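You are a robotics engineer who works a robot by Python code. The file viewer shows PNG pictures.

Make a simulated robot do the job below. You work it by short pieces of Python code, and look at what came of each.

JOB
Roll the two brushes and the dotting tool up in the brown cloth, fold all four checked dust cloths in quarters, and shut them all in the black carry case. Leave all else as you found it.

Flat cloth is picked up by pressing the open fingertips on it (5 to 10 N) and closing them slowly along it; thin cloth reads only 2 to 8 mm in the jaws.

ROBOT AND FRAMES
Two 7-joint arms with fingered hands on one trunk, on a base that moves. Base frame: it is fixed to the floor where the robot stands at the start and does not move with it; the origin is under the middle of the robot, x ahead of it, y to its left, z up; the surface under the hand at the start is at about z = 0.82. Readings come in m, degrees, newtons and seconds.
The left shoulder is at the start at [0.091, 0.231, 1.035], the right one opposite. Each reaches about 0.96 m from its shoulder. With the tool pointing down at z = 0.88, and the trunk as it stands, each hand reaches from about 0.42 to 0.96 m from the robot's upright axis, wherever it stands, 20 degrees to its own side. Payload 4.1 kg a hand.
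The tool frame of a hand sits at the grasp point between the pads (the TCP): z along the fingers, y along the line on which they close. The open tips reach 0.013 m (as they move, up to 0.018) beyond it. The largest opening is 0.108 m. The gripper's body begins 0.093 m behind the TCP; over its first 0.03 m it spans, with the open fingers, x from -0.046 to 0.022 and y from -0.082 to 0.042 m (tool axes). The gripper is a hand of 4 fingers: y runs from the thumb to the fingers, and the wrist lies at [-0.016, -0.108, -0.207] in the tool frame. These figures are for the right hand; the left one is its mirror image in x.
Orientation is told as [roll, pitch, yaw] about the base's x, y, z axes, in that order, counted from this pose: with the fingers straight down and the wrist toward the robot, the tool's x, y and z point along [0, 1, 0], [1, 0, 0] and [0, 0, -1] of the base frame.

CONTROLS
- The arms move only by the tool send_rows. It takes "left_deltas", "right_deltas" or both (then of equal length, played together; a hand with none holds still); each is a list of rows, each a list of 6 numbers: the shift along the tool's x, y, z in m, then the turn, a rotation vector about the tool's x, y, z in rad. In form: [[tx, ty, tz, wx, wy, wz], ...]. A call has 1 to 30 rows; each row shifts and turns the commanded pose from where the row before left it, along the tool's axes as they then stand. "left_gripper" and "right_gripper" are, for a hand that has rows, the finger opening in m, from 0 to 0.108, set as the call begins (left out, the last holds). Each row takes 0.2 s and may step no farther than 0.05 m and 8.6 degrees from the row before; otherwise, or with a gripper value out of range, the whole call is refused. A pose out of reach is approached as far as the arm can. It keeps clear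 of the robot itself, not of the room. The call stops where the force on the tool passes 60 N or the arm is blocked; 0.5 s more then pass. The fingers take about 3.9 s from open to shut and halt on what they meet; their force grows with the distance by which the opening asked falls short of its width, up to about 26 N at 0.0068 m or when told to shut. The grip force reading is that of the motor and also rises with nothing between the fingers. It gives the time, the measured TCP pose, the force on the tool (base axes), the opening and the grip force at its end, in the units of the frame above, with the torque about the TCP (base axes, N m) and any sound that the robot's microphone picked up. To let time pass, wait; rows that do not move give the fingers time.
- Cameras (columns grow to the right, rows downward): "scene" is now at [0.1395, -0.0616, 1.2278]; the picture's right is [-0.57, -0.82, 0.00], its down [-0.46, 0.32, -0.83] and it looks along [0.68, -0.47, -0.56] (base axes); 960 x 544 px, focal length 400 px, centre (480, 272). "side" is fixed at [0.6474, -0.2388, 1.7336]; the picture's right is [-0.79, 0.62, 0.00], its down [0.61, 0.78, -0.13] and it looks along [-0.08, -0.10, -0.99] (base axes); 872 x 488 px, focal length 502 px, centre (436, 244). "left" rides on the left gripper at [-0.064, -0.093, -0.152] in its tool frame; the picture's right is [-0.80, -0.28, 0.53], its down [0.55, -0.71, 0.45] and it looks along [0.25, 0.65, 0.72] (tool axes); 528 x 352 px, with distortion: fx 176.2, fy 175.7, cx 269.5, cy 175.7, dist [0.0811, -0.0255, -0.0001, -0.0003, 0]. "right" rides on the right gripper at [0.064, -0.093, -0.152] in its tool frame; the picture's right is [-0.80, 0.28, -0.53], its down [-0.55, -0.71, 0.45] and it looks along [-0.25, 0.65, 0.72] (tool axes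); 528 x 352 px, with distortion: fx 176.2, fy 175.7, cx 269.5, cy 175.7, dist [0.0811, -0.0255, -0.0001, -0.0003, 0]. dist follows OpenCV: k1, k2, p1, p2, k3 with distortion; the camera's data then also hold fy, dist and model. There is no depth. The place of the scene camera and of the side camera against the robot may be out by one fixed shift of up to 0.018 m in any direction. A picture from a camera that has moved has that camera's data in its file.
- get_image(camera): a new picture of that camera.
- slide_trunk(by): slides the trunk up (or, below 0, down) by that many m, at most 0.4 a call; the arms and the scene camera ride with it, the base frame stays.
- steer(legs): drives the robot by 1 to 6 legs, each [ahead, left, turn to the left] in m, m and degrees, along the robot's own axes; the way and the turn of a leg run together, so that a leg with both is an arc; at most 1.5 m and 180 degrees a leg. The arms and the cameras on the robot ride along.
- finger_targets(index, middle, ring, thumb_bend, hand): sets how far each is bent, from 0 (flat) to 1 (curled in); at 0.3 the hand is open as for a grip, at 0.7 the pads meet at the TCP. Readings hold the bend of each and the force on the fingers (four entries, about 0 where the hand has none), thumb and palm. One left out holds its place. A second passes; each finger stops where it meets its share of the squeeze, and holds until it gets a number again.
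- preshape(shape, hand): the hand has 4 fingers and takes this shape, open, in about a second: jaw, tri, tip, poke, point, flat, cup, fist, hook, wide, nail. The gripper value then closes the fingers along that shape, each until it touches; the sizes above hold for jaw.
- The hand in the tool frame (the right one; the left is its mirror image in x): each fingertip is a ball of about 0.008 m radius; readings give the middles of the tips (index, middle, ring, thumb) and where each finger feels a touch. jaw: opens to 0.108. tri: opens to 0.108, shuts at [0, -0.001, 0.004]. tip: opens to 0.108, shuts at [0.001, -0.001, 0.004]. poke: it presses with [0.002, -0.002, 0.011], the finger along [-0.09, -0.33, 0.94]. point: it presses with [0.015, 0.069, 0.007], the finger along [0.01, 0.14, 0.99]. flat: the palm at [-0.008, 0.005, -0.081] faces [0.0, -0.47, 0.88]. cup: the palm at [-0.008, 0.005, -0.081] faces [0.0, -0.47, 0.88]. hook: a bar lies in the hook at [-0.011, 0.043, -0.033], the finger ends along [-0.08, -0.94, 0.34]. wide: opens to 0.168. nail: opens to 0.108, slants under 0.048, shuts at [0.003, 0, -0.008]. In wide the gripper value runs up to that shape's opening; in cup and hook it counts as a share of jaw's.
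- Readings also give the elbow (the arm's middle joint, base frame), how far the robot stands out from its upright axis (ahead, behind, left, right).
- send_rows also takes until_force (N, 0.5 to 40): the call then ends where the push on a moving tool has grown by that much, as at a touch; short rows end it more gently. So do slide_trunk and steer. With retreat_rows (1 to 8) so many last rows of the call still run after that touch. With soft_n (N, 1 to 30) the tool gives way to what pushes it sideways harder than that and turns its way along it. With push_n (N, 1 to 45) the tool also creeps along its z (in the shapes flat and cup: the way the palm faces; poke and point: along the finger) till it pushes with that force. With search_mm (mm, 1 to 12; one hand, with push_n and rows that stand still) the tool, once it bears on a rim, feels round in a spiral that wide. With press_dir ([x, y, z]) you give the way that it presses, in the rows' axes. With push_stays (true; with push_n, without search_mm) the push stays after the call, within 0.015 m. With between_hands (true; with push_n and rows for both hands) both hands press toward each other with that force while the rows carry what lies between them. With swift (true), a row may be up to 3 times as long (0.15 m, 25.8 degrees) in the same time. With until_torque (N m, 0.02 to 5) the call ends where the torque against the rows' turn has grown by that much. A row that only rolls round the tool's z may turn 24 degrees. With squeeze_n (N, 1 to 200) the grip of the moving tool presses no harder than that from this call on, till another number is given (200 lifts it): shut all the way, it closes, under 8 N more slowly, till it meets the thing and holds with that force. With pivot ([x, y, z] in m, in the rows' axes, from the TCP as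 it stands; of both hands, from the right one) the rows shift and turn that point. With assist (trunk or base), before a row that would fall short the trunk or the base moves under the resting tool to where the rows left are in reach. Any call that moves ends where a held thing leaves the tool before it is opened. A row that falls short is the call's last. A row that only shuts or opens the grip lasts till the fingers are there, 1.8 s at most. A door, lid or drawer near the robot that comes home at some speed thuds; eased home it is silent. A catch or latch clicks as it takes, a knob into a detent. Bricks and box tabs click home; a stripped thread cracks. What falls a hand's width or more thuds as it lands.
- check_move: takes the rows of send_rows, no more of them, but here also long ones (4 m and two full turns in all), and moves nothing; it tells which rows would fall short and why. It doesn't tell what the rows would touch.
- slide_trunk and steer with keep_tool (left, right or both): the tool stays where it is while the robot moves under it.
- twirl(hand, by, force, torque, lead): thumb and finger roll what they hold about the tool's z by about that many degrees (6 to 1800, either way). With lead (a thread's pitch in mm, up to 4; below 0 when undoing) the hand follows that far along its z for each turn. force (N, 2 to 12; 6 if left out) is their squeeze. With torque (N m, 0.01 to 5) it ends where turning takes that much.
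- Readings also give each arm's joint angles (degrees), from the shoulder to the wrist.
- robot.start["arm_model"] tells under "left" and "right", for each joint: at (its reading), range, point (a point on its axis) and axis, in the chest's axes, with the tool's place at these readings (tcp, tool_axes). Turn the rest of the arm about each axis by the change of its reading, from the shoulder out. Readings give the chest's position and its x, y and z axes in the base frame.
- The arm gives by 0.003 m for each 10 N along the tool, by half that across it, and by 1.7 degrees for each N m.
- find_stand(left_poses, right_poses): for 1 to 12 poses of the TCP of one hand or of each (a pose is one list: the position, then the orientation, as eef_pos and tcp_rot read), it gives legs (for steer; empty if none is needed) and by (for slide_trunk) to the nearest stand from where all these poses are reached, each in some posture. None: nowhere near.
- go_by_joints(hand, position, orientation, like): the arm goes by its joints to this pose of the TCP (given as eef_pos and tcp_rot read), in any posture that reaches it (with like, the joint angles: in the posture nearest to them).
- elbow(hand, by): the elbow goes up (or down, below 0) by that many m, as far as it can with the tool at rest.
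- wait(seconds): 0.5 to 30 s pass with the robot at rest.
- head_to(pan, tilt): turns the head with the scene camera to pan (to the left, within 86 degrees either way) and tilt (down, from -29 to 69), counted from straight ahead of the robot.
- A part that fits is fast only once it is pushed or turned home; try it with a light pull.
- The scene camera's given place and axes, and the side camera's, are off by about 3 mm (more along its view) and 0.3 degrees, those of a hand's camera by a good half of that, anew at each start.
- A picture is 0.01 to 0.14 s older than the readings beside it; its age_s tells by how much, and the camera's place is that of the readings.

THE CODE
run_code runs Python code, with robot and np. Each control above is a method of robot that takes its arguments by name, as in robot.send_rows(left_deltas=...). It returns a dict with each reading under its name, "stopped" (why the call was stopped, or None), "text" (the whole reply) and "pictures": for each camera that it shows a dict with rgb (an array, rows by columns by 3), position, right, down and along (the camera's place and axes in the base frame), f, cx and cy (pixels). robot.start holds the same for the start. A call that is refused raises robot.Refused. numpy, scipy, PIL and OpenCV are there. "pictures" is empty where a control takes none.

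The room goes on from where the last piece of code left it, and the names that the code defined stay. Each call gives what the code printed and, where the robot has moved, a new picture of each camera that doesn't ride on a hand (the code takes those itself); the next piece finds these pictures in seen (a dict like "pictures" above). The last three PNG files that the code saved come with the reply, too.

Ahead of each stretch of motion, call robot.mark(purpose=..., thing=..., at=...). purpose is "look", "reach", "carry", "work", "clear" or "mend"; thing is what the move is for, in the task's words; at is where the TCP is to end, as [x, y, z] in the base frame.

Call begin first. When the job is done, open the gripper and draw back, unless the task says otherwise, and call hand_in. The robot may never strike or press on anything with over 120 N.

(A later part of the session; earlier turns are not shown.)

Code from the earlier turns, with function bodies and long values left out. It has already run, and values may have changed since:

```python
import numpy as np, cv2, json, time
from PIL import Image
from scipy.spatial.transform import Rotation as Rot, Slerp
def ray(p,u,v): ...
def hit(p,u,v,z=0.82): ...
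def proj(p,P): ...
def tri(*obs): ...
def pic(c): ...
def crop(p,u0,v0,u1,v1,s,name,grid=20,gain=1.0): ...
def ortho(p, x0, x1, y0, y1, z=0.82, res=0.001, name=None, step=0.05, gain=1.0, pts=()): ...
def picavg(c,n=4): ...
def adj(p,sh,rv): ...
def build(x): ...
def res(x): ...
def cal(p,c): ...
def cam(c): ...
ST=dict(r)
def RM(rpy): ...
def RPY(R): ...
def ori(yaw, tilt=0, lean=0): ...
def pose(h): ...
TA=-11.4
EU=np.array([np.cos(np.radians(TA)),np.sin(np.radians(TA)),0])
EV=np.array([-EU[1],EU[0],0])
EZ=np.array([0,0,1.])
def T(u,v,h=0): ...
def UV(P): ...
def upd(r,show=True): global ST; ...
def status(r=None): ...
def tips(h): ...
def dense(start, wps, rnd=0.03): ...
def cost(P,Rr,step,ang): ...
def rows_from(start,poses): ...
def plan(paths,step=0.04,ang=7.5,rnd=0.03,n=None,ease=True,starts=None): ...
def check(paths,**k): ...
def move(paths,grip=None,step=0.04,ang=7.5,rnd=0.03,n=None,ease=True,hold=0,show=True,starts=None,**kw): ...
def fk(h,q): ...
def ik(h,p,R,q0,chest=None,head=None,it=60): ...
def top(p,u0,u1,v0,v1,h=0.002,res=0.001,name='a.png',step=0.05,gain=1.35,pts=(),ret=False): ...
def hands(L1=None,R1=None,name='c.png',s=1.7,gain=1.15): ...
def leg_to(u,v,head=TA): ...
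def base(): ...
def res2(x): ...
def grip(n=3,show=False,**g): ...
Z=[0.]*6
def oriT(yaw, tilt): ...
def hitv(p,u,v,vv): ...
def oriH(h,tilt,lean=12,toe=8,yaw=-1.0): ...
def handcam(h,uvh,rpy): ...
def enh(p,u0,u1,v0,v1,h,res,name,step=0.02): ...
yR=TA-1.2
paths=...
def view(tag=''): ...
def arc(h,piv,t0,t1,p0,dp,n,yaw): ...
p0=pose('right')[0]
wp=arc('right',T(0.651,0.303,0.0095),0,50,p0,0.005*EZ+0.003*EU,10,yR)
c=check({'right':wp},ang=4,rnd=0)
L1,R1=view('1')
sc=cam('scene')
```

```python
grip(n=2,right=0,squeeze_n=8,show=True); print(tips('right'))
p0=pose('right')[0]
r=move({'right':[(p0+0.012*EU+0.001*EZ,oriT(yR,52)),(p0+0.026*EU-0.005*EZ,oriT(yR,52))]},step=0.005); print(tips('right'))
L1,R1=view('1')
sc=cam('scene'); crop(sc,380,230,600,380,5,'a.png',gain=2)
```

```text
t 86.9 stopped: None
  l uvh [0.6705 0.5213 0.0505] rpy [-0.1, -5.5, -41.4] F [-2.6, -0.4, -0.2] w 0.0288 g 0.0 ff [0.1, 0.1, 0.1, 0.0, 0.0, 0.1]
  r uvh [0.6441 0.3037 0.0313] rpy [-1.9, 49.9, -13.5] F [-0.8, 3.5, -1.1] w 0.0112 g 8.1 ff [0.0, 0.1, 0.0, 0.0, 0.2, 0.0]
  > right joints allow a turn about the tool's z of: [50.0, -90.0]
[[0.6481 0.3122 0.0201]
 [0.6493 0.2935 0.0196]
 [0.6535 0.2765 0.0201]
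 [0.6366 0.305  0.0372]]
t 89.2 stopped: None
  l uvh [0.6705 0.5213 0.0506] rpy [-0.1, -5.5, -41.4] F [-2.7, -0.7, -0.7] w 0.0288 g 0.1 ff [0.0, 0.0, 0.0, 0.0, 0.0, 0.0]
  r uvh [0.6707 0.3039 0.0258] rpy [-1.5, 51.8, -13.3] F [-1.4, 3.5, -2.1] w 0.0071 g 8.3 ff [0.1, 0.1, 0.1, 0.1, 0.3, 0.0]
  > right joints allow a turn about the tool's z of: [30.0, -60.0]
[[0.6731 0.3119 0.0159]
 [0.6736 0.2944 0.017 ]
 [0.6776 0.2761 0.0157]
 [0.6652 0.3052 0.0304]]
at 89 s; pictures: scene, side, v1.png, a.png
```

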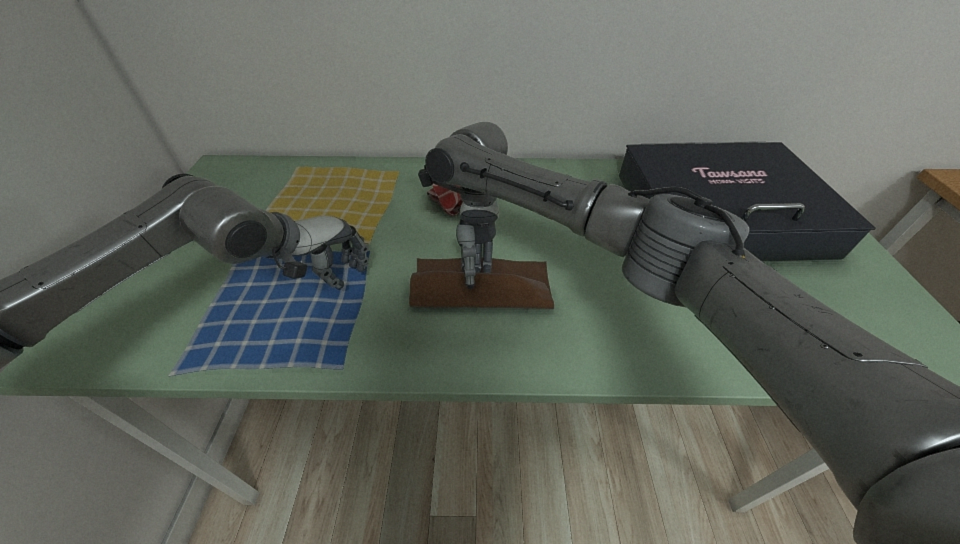

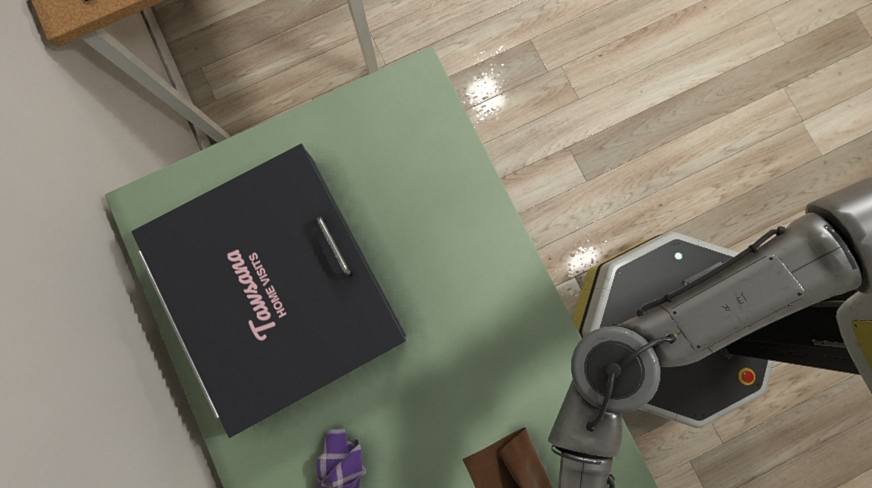

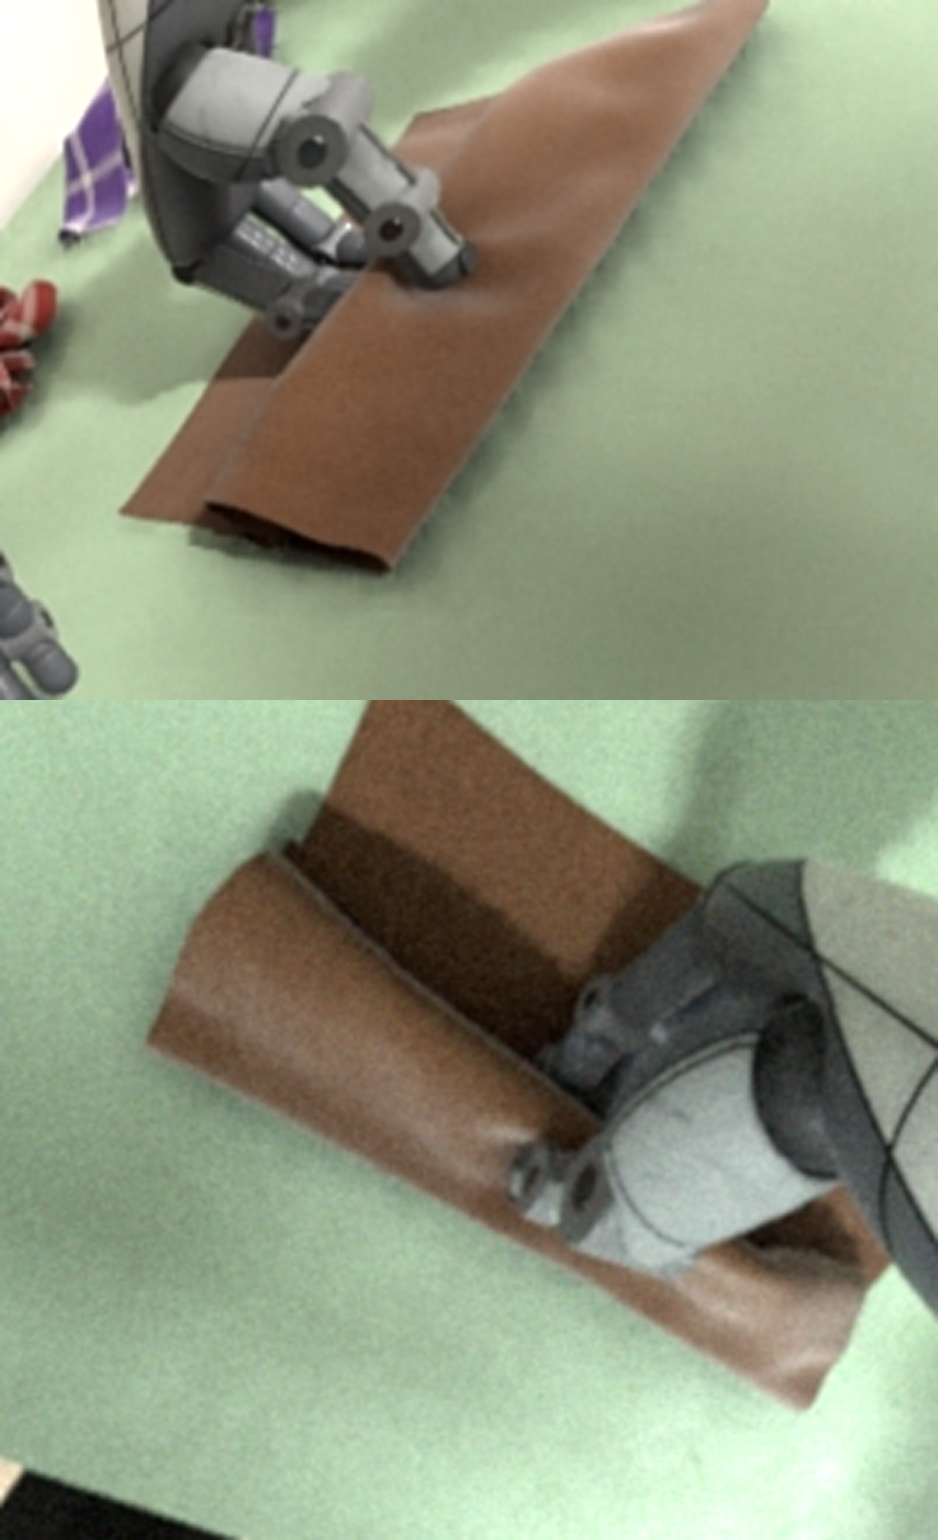

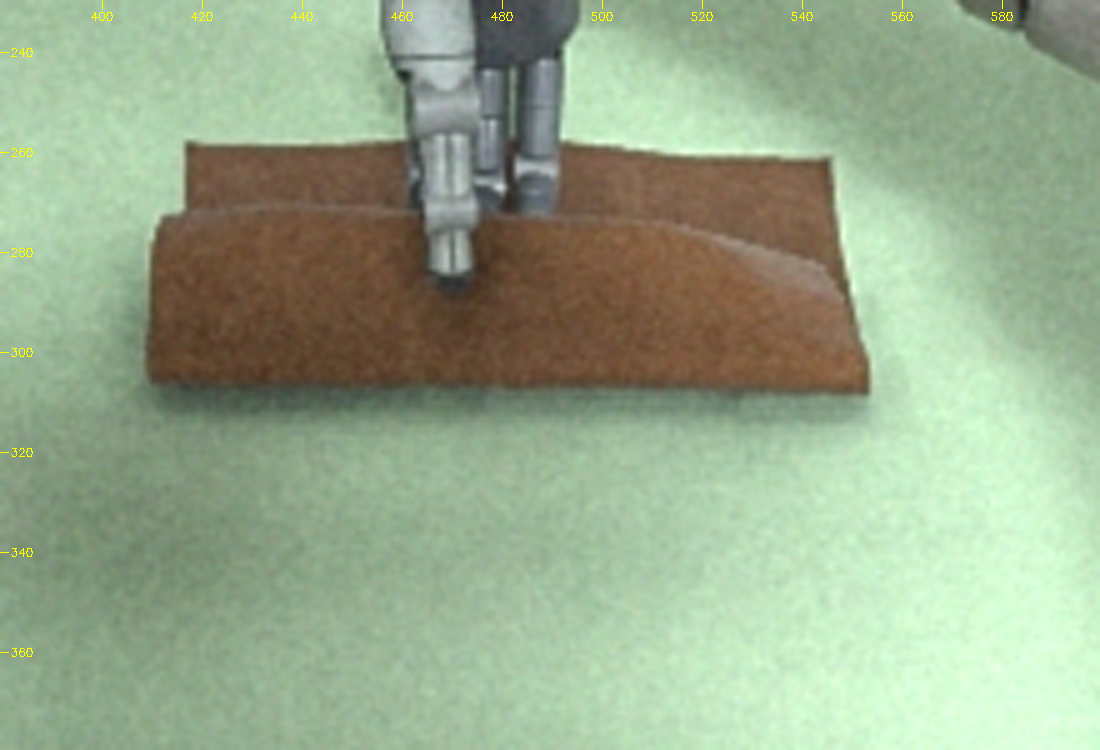

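```python
# open: shift the hand against its y so the fingertips stay put
r=upd(robot.send_rows(right_deltas=[[0,-0.0028,0,0,0,0]]*7+[[0,-0.002,0,0,0,0],Z],right_gripper=0.044),False); print(tips('right'))
p0=pose('right')[0]; t=tips('right'); piv=T(*t[:2].mean(0))
wp=arc('right',piv,52,8,p0,0.006*EU+(0.014-t[:2,2].mean())*EZ,10,yR)
r=move({'right':wp},ang=5,rnd=0); print(tips('right'))
L1,R1=view('1')
sd=cam('side'); crop(sd,440,400,580,488,6,'a.png',grid=10,gain=2)
top(L1,0.58,0.78,0.14,0.44,h=0.012,res=0.0004,name='b.png',step=0.02,gain=2)
```

```text
[[0.6716 0.3116 0.0159]
 [0.6729 0.2941 0.0152]
 [0.6751 0.2764 0.0197]
 [0.6361 0.3028 0.0641]]
t 94.0 stopped: None
  l uvh [0.6704 0.5214 0.0505] rpy [-0.2, -5.5, -41.4] F [-2.7, -1.4, -0.2] w 0.0288 g 0.3 ff [0.0, 0.0, 0.0, 0.0, 0.0, 0.0]
  r uvh [0.6477 0.3041 0.0235] rpy [-0.4, 8.1, -13.0] F [-0.1, 2.1, -3.2] w 0.0443 g 0.1 ff [0.1, 0.0, 0.0, 0.0, 0.1, 0.1]
  > right joints allow a turn about the tool's z of: [90.0, -190.0]
[[0.677  0.3118 0.014 ]
 [0.6768 0.2943 0.0153]
 [0.6765 0.2766 0.0195]
 [0.6179 0.3037 0.0241]]
at 94 s; pictures: scene, side, v1.png, a.png, b.png
```

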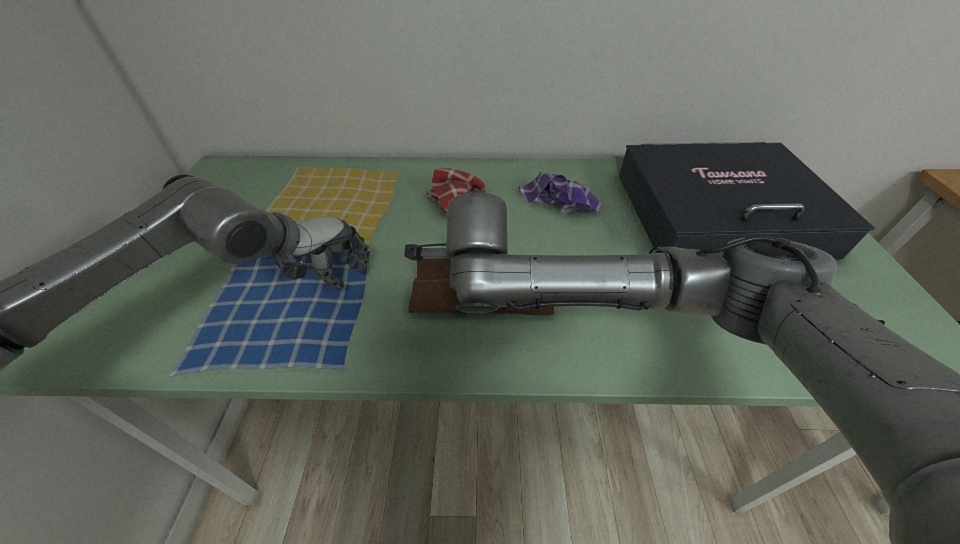

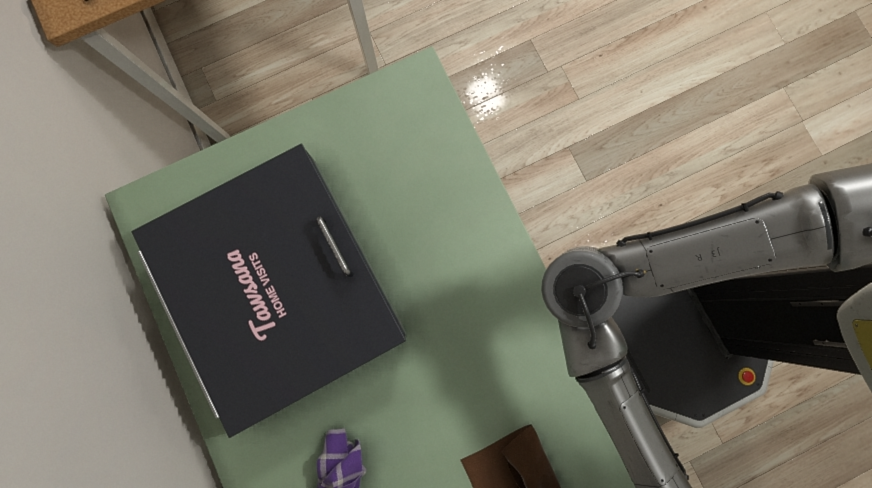

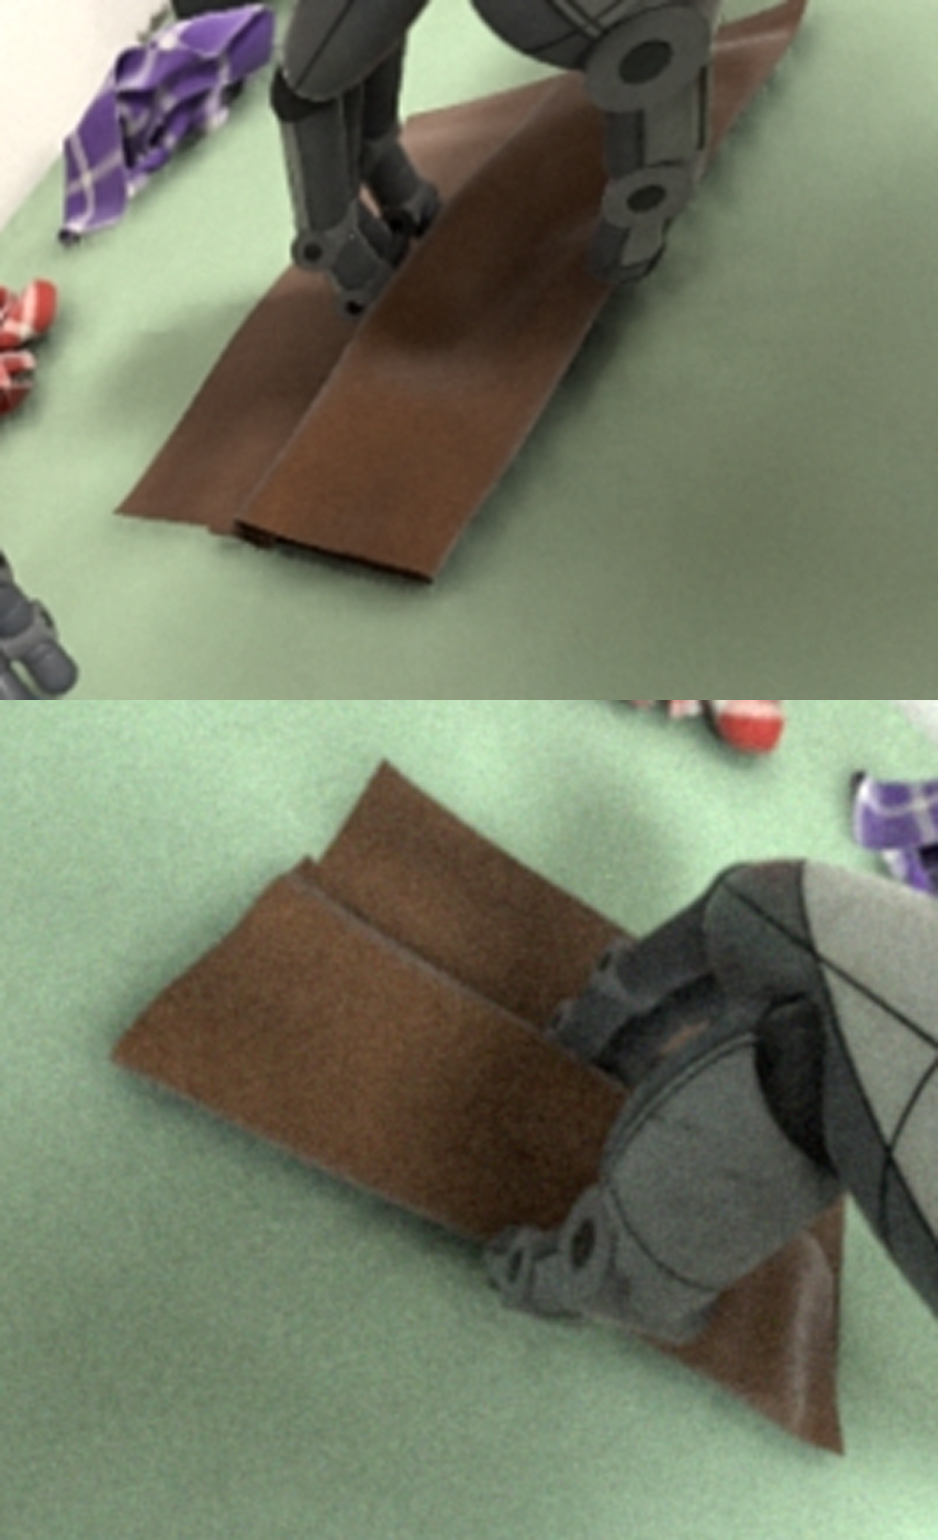

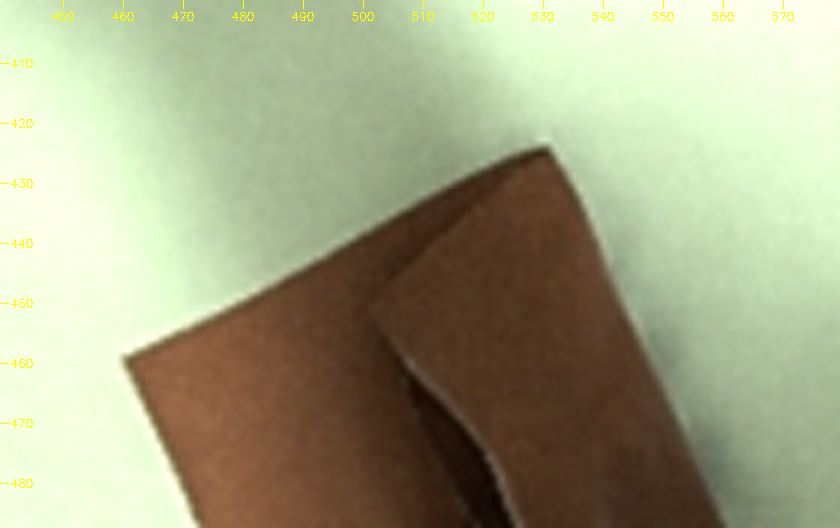

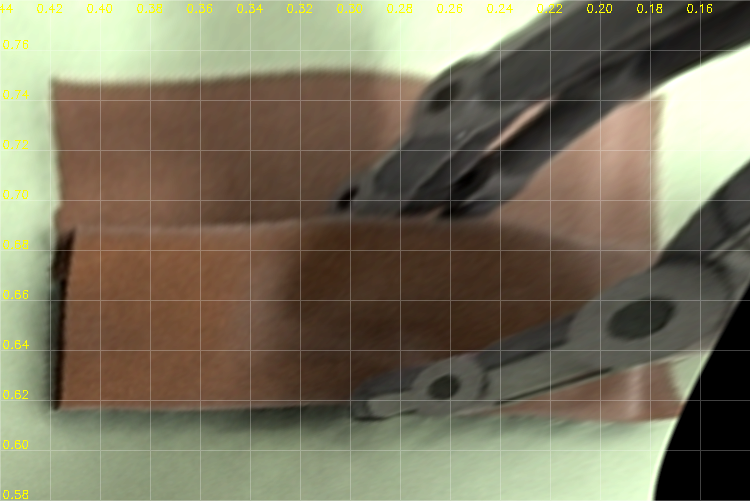

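```python
robot.mark(purpose='work',thing='the roll of brown cloth',at=T(0.62,0.303,0.027).tolist())
def tipose(h,uvh,tilt,yaw,which=(0,1)):
    R=oriT(yaw,tilt); t=np.array(ST[h+'_fingertips'])[list(which)].mean(0)
    return (T(*uvh)-R@t,R)
r=move({'right':[tipose('right',(0.672,0.303,0.0118),16,yR),tipose('right',(0.645,0.303,0.0115),22,yR)]},step=0.005,ang=4); print(tips('right'))
L1,R1=view('1')
sd=cam('side'); crop(sd,440,400,580,488,6,'a.png',grid=10,gain=2)
top(L1,0.55,0.78,0.14,0.44,h=0.008,res=0.0004,name='b.png',step=0.02,gain=2)
```

```text
t 96.0 stopped: None
  l uvh [0.6705 0.5214 0.0504] rpy [-0.1, -5.5, -41.4] F [-2.1, -1.7, 0.2] w 0.0288 g 0.0 ff [0.0, 0.1, 0.0, 0.0, 0.0, 0.0]
  r uvh [0.6193 0.3035 0.0269] rpy [-0.5, 21.8, -12.7] F [0.4, 2.1, -0.7] w 0.0443 g 0.1 ff [0.1, 0.2, 0.1, 0.0, 0.1, 0.0]
  > right joints allow a turn about the tool's z of: [110.0, -150.0]
[[0.6456 0.3114 0.0108]
 [0.6458 0.2939 0.012 ]
 [0.6466 0.2762 0.016 ]
 [0.5906 0.3029 0.0345]]
at 96 s; pictures: scene, side, v1.png, a.png, b.png
```

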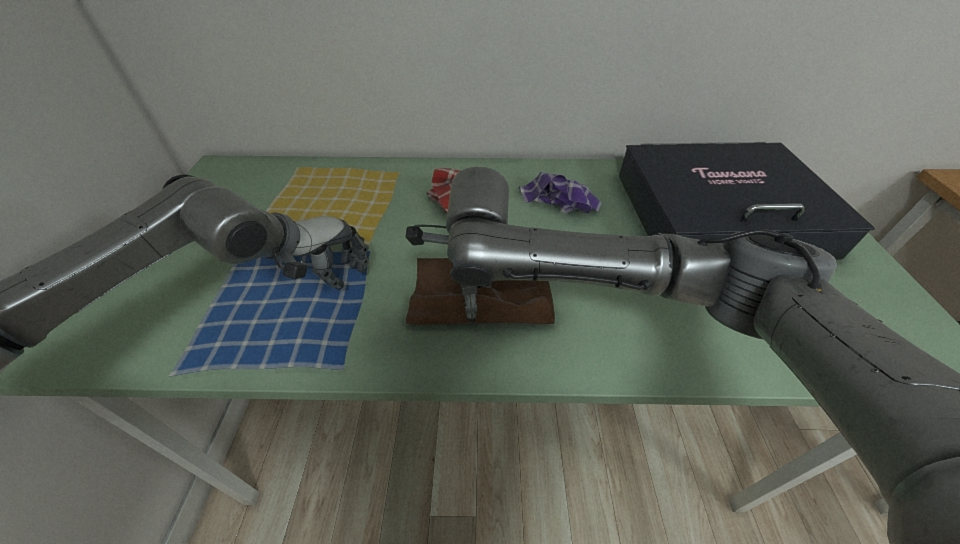

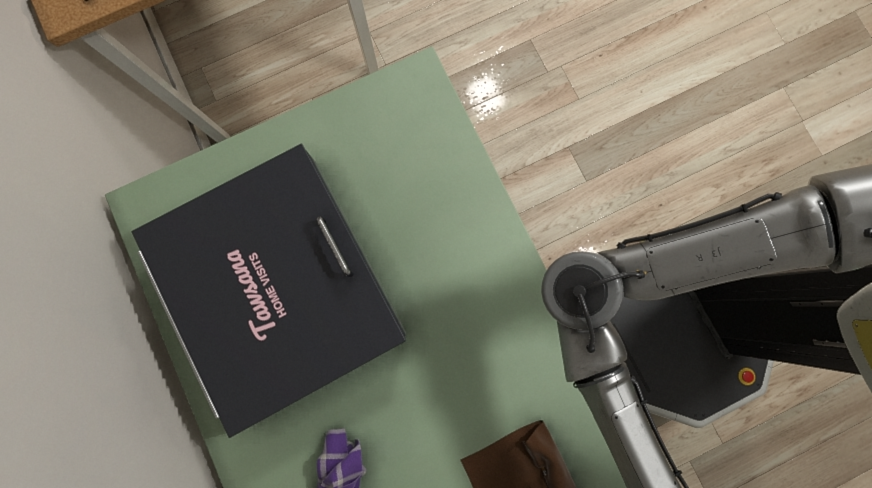

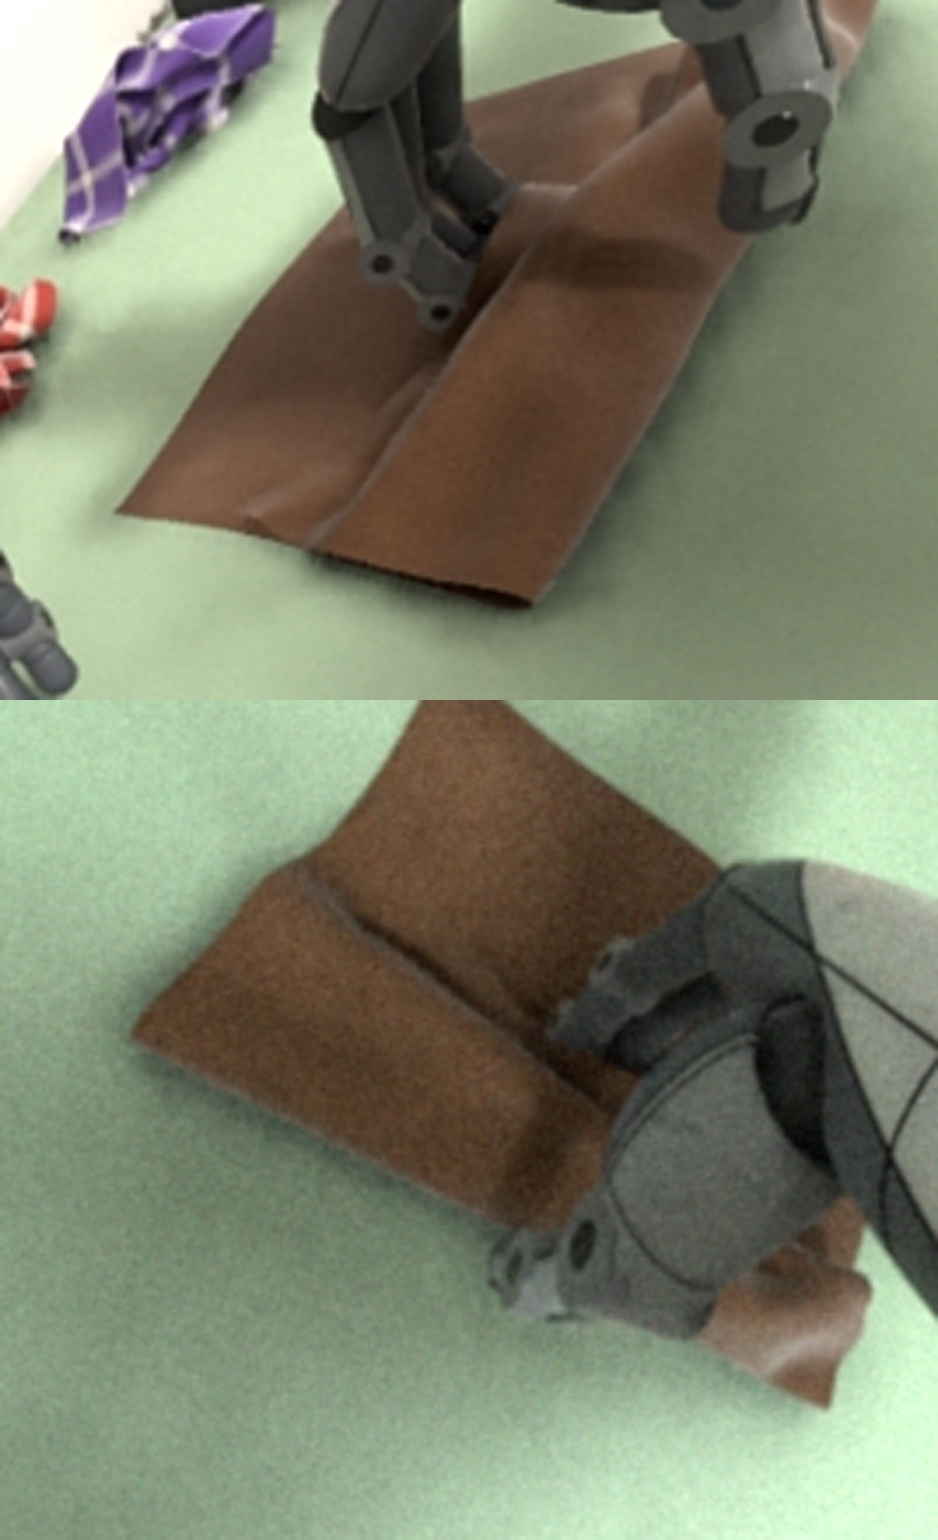

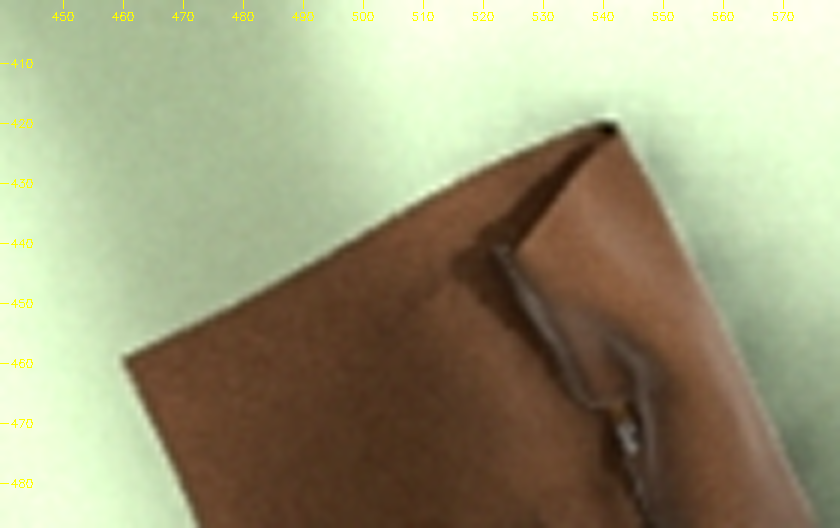

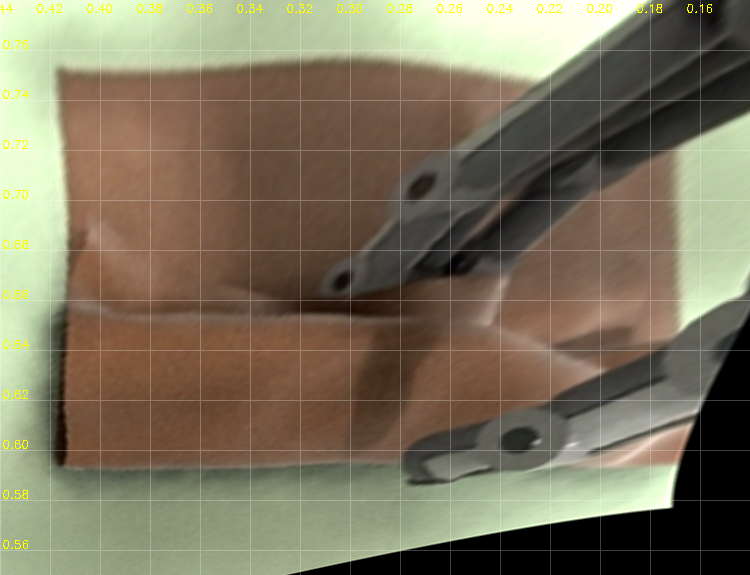

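```python
robot.mark(purpose='reach',thing='the far edge of the brown cloth',at=T(0.735,0.195,0.05).tolist())
r=move({'right':[tipose('right',(0.675,0.303,0.0135),22,yR),tipose('right',(0.70,0.303,0.04),18,yR)]},step=0.012,ang=4,show=False)
paths={'right':[(T(0.70,0.27,0.07),oriT(TA+2,15)),(T(0.735,0.195,0.06),oriT(TA+4,10))],'left':[(T(0.69,0.47,0.065),oriT(TA-20,3)),(T(0.738,0.382,0.06),oriT(TA-6,10))]}
c=check(paths,step=0.03)
if 'every row' in c['text']: r=move(paths,step=0.03,grip={'left':0.022,'right':0.022})
L1,R1=hands(s=2)
sc=cam('scene'); sd=cam('side')
ims=[enh(p,0.57,0.72,0.14,0.44,0.010,0.0003,'t.png') for p in (L1,R1)]
Image.fromarray(np.vstack(ims)).save('a.png')
top(L1,0.57,0.78,0.14,0.44,h=0.008,res=0.0003,name='b.png',step=0.02,gain=2)
```

```text
7 rows: every row is in reach
left fingertips at the last pose, as now bent (base frame): [[0.817, 0.214, 0.872], [0.822, 0.231, 0.872], [0.828, 0.248, 0.876], [0.777, 0.236, 0.881]]
right fingertips at the last pose, as now bent (base frame): [[0.789, 0.051, 0.871], [0.786, 0.033, 0.872], [0.785, 0.015, 0.876], [0.729, 0.048, 0.883]]
t 100.0 stopped: None
  l uvh [0.7375 0.3807 0.0596] rpy [-0.9, 10.2, -17.3] F [-1.8, -0.7, 0.3] w 0.0211 g 0.1 ff [0.0, 0.0, 0.0, 0.1, 0.1, 0.0]
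  r uvh [0.7347 0.1942 0.061 ] rpy [0.6, 9.7, -7.6] F [-0.2, 2.0, -0.4] w 0.022 g 0.0 ff [0.1, 0.0, 0.0, 0.0, 0.0, 0.0]
  > left joints allow a turn about the tool's z of: [20.0, -110.0]
  > right joints allow a turn about the tool's z of: [40.0, -120.0]
at 100 s; pictures: scene, side, t.png, a.png, b.png
```

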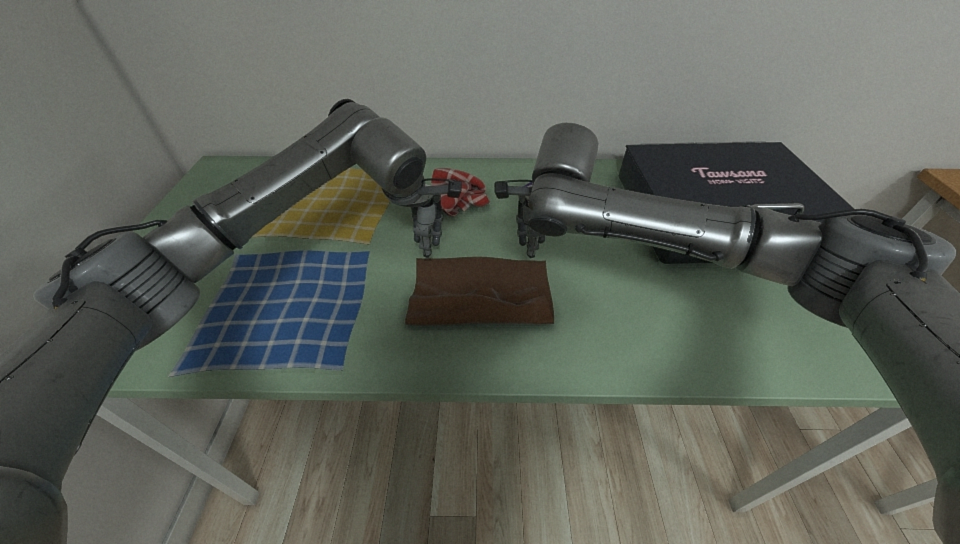

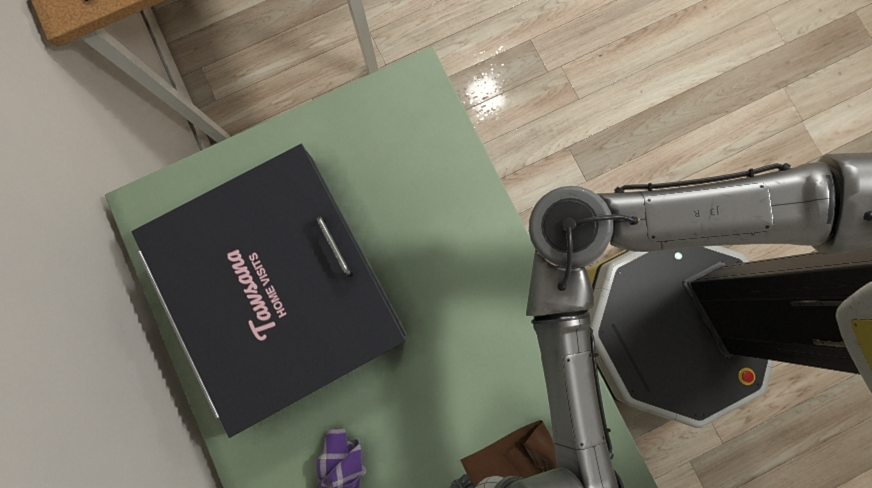

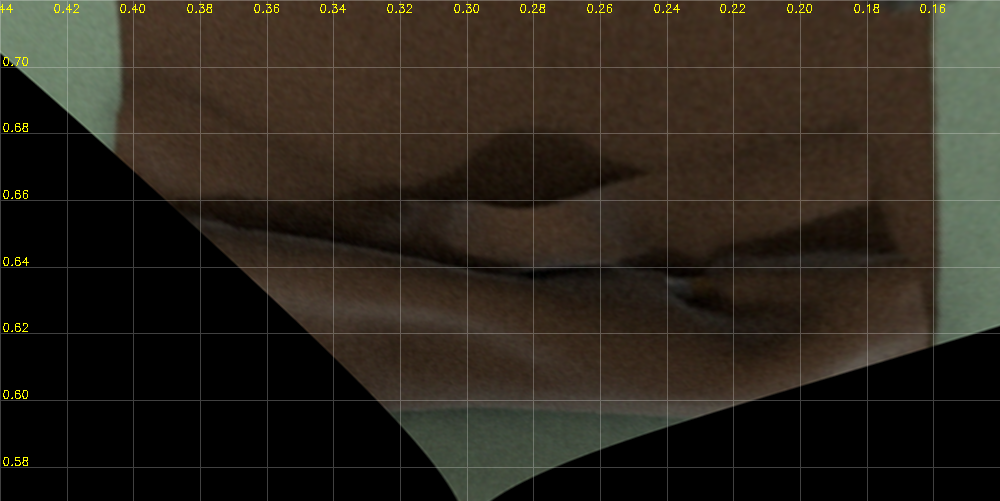

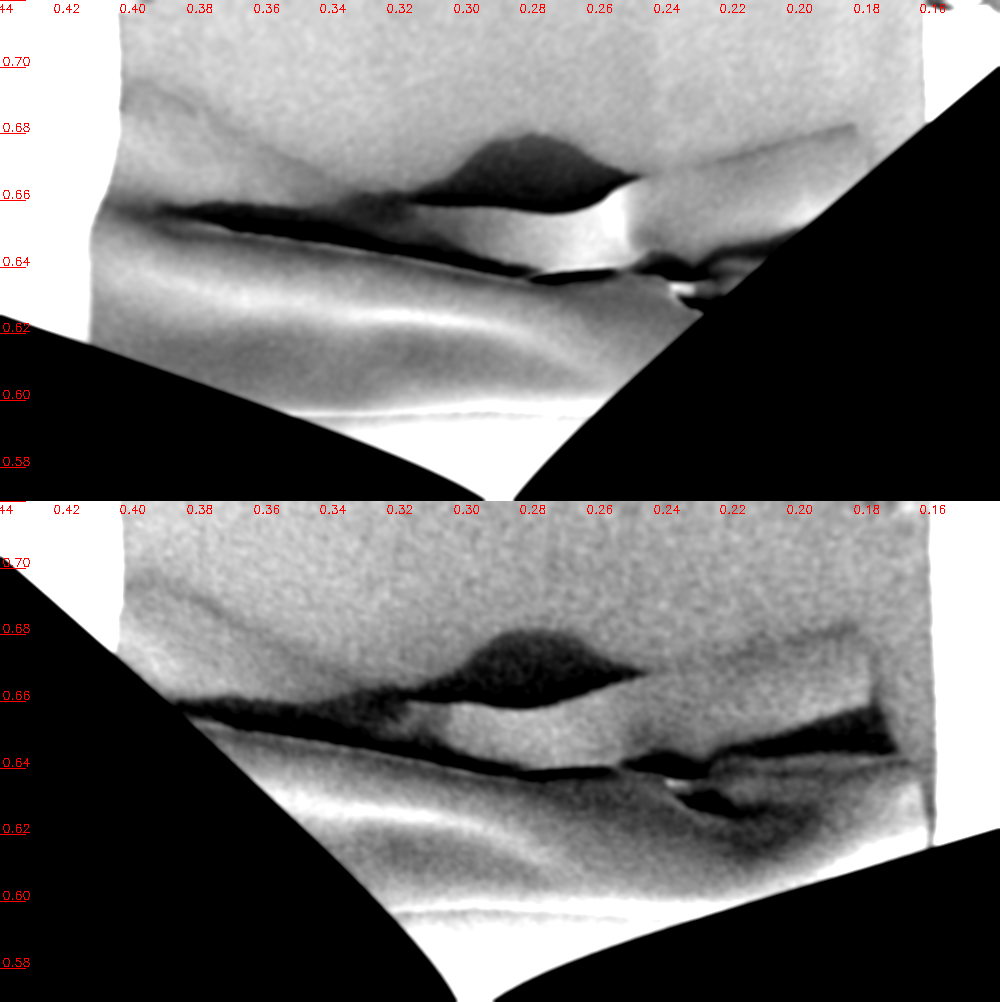

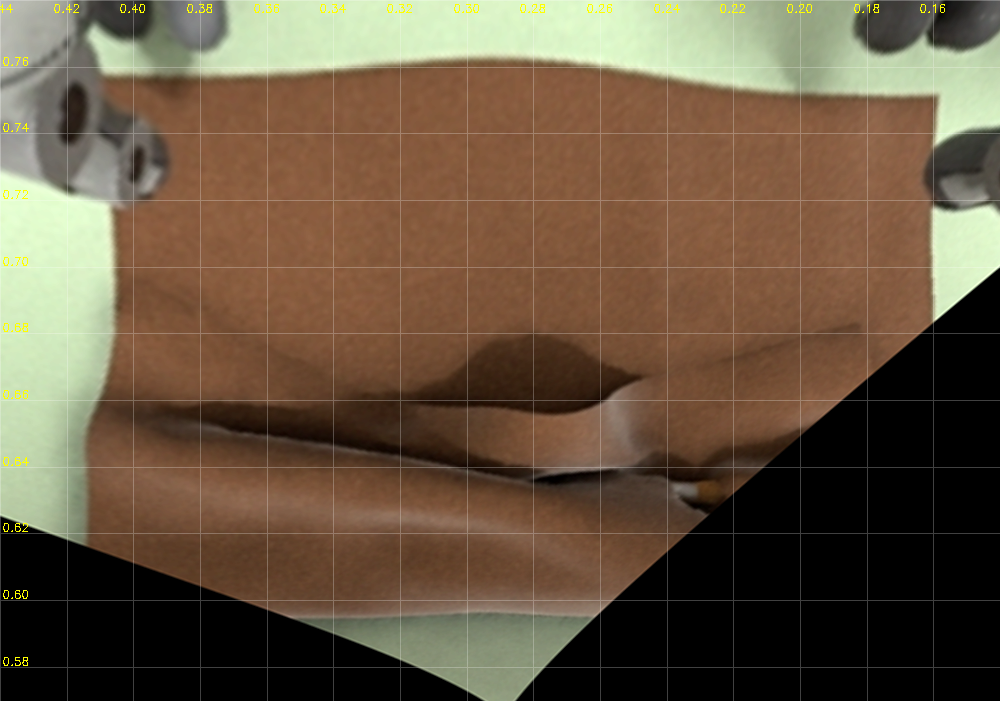

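```python
def zoom(p,uvh,half,s,gain=2.2):
    u,v=proj(p,T(*uvh)); u=int(round(u)); v=int(round(v))
    pad=np.pad(p['rgb'],((200,200),(200,200),(0,0)))
    if not(-100<u<p['rgb'].shape[1]+100 and -100<v<p['rgb'].shape[0]+100): return np.zeros((int(2*half*s),int(2*half*s),3),np.uint8)
    im=pad[v+200-half:v+200+half,u+200-half:u+200+half]
    return np.clip(cv2.resize(im,None,fx=s,fy=s,interpolation=cv2.INTER_CUBIC)*float(gain),0,255).astype(np.uint8)
q=(0.635,0.24,0.012)
Image.fromarray(np.vstack([np.hstack([zoom(L1,q,50,6),zoom(R1,q,50,6,2.8)]),np.hstack([zoom(sc,q,50,6,2.6),zoom(sd,q,50,6,2)])])).save('a.png')
```

```text
at 100 s; pictures: a.png
```

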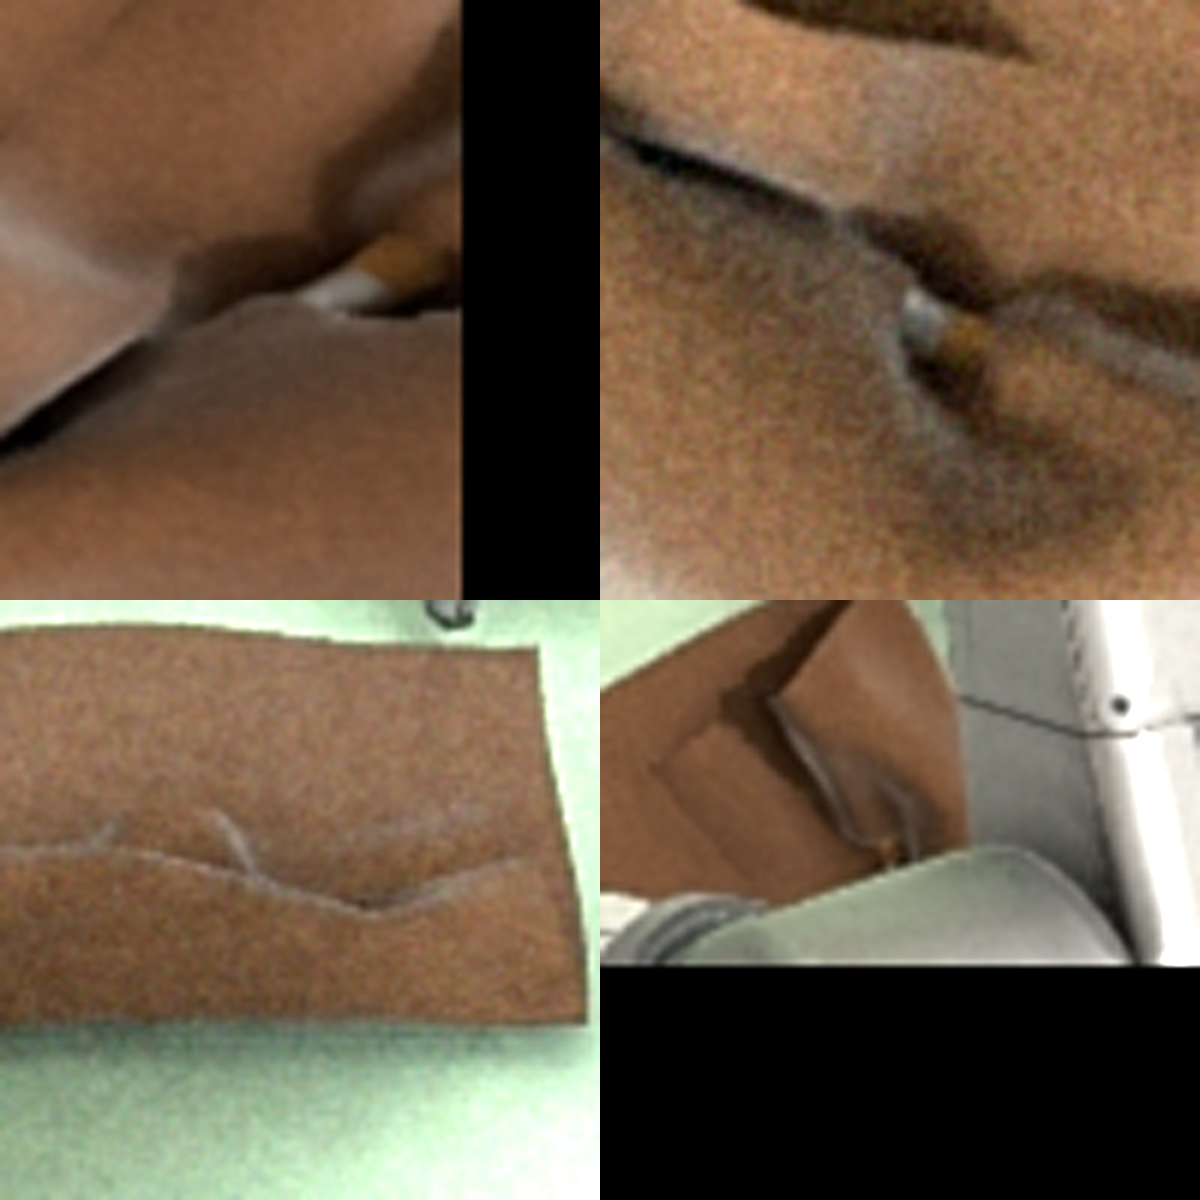

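```python
CMD={}
def go(paths,**k):
    # like move, but counts from the last commanded pose where that is known
    st={h:CMD[h] for h in paths if h in CMD and np.linalg.norm(CMD[h][0]-pose(h)[0])<0.009}
    r=move(paths,starts=st,**k)
    for h in paths:
        if r['stopped'] or 'push_n' in k or 'until_force' in k: CMD.pop(h,None)
        else: CMD[h]=(np.array(paths[h][-1][0]),paths[h][-1][1])
    return r
yR=TA+4; yL=TA-6
robot.mark(purpose='reach',thing='the far edge of the brown cloth',at=T(0.738,0.195,0.012).tolist())
r=go({'right':[(T(0.738,0.195,0.03),oriT(yR,0)),(T(0.738,0.195,0.017),oriT(yR,0))],'left':[(T(0.744,0.38,0.03),oriT(yL,0)),(T(0.744,0.38,0.017),oriT(yL,0))]},step=0.015,grip={'left':0.024,'right':0.024},show=False)
r=go({'right':[(T(0.738,0.195,0.0085),oriT(yR,0))],'left':[(T(0.744,0.38,0.0085),oriT(yL,0))]},step=0.004,ease=False); print(tips('left'),tips('right'))
robot.mark(purpose='work',thing='the brown cloth',at=T(0.58,0.195,0.02).tolist())
grip(n=5,left=0,right=0,squeeze_n=15,show=True); print(ST['left_fingertips'],ST['right_fingertips'])
L1,R1=hands(s=2)
```

```text
t 102.9 stopped: None
  l uvh [0.7439 0.3798 0.0124] rpy [0.2, 0.1, -17.5] F [-1.7, 0.1, 8.0] w 0.0257 g 0.0 ff [0.2, 0.0, 0.1, 0.0, 7.7, 0.0]
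  r uvh [0.7381 0.1954 0.0126] rpy [0.1, -0.1, -7.2] F [-0.9, 0.2, 6.6] w 0.0245 g 0.1 ff [3.0, 0.6, 0.0, 0.0, 2.2, 0.1]
  > left joints allow a turn about the tool's z of: [30.0, -130.0]
  > right joints allow a turn about the tool's z of: [40.0, -140.0]
[[0.7642 0.3695 0.0091]
 [0.7653 0.388  0.0081]
 [0.7664 0.4056 0.0126]
 [0.7246 0.383  0.0089]] [[0.7568 0.206  0.0082]
 [0.7589 0.1869 0.0087]
 [0.7606 0.1702 0.0116]
 [0.7179 0.1927 0.0097]]
t 105.8 stopped: None
  l uvh [0.743  0.3793 0.0136] rpy [0.1, 0.2, -17.6] F [-5.0, 0.3, 9.9] w 0.0 g 15.2 ff [0.0, 0.1, 0.0, 0.1, 7.5, 0.0]
  r uvh [0.7372 0.1961 0.0133] rpy [0.1, 0.1, -7.2] F [-2.5, 0.4, 7.8] w 0.0 g 15.2 ff [0.0, 0.0, 0.0, 0.0, 1.6, 0.0]
  > left joints allow a turn about the tool's z of: [30.0, -130.0]
  > right joints allow a turn about the tool's z of: [40.0, -140.0]
[[-0.0102, 0.0023, 0.0037], [0.0097, -0.0001, 0.0038], [0.0277, 0.0001, -0.0002], [-0.0008, -0.0097, 0.0043]] [[0.0055, 0.003, 0.0048], [-0.011, 0.0, 0.0035], [-0.0261, -0.0009, 0.0], [0.0016, -0.0097, 0.004]]
at 106 s; pictures: scene, side, c.png
```

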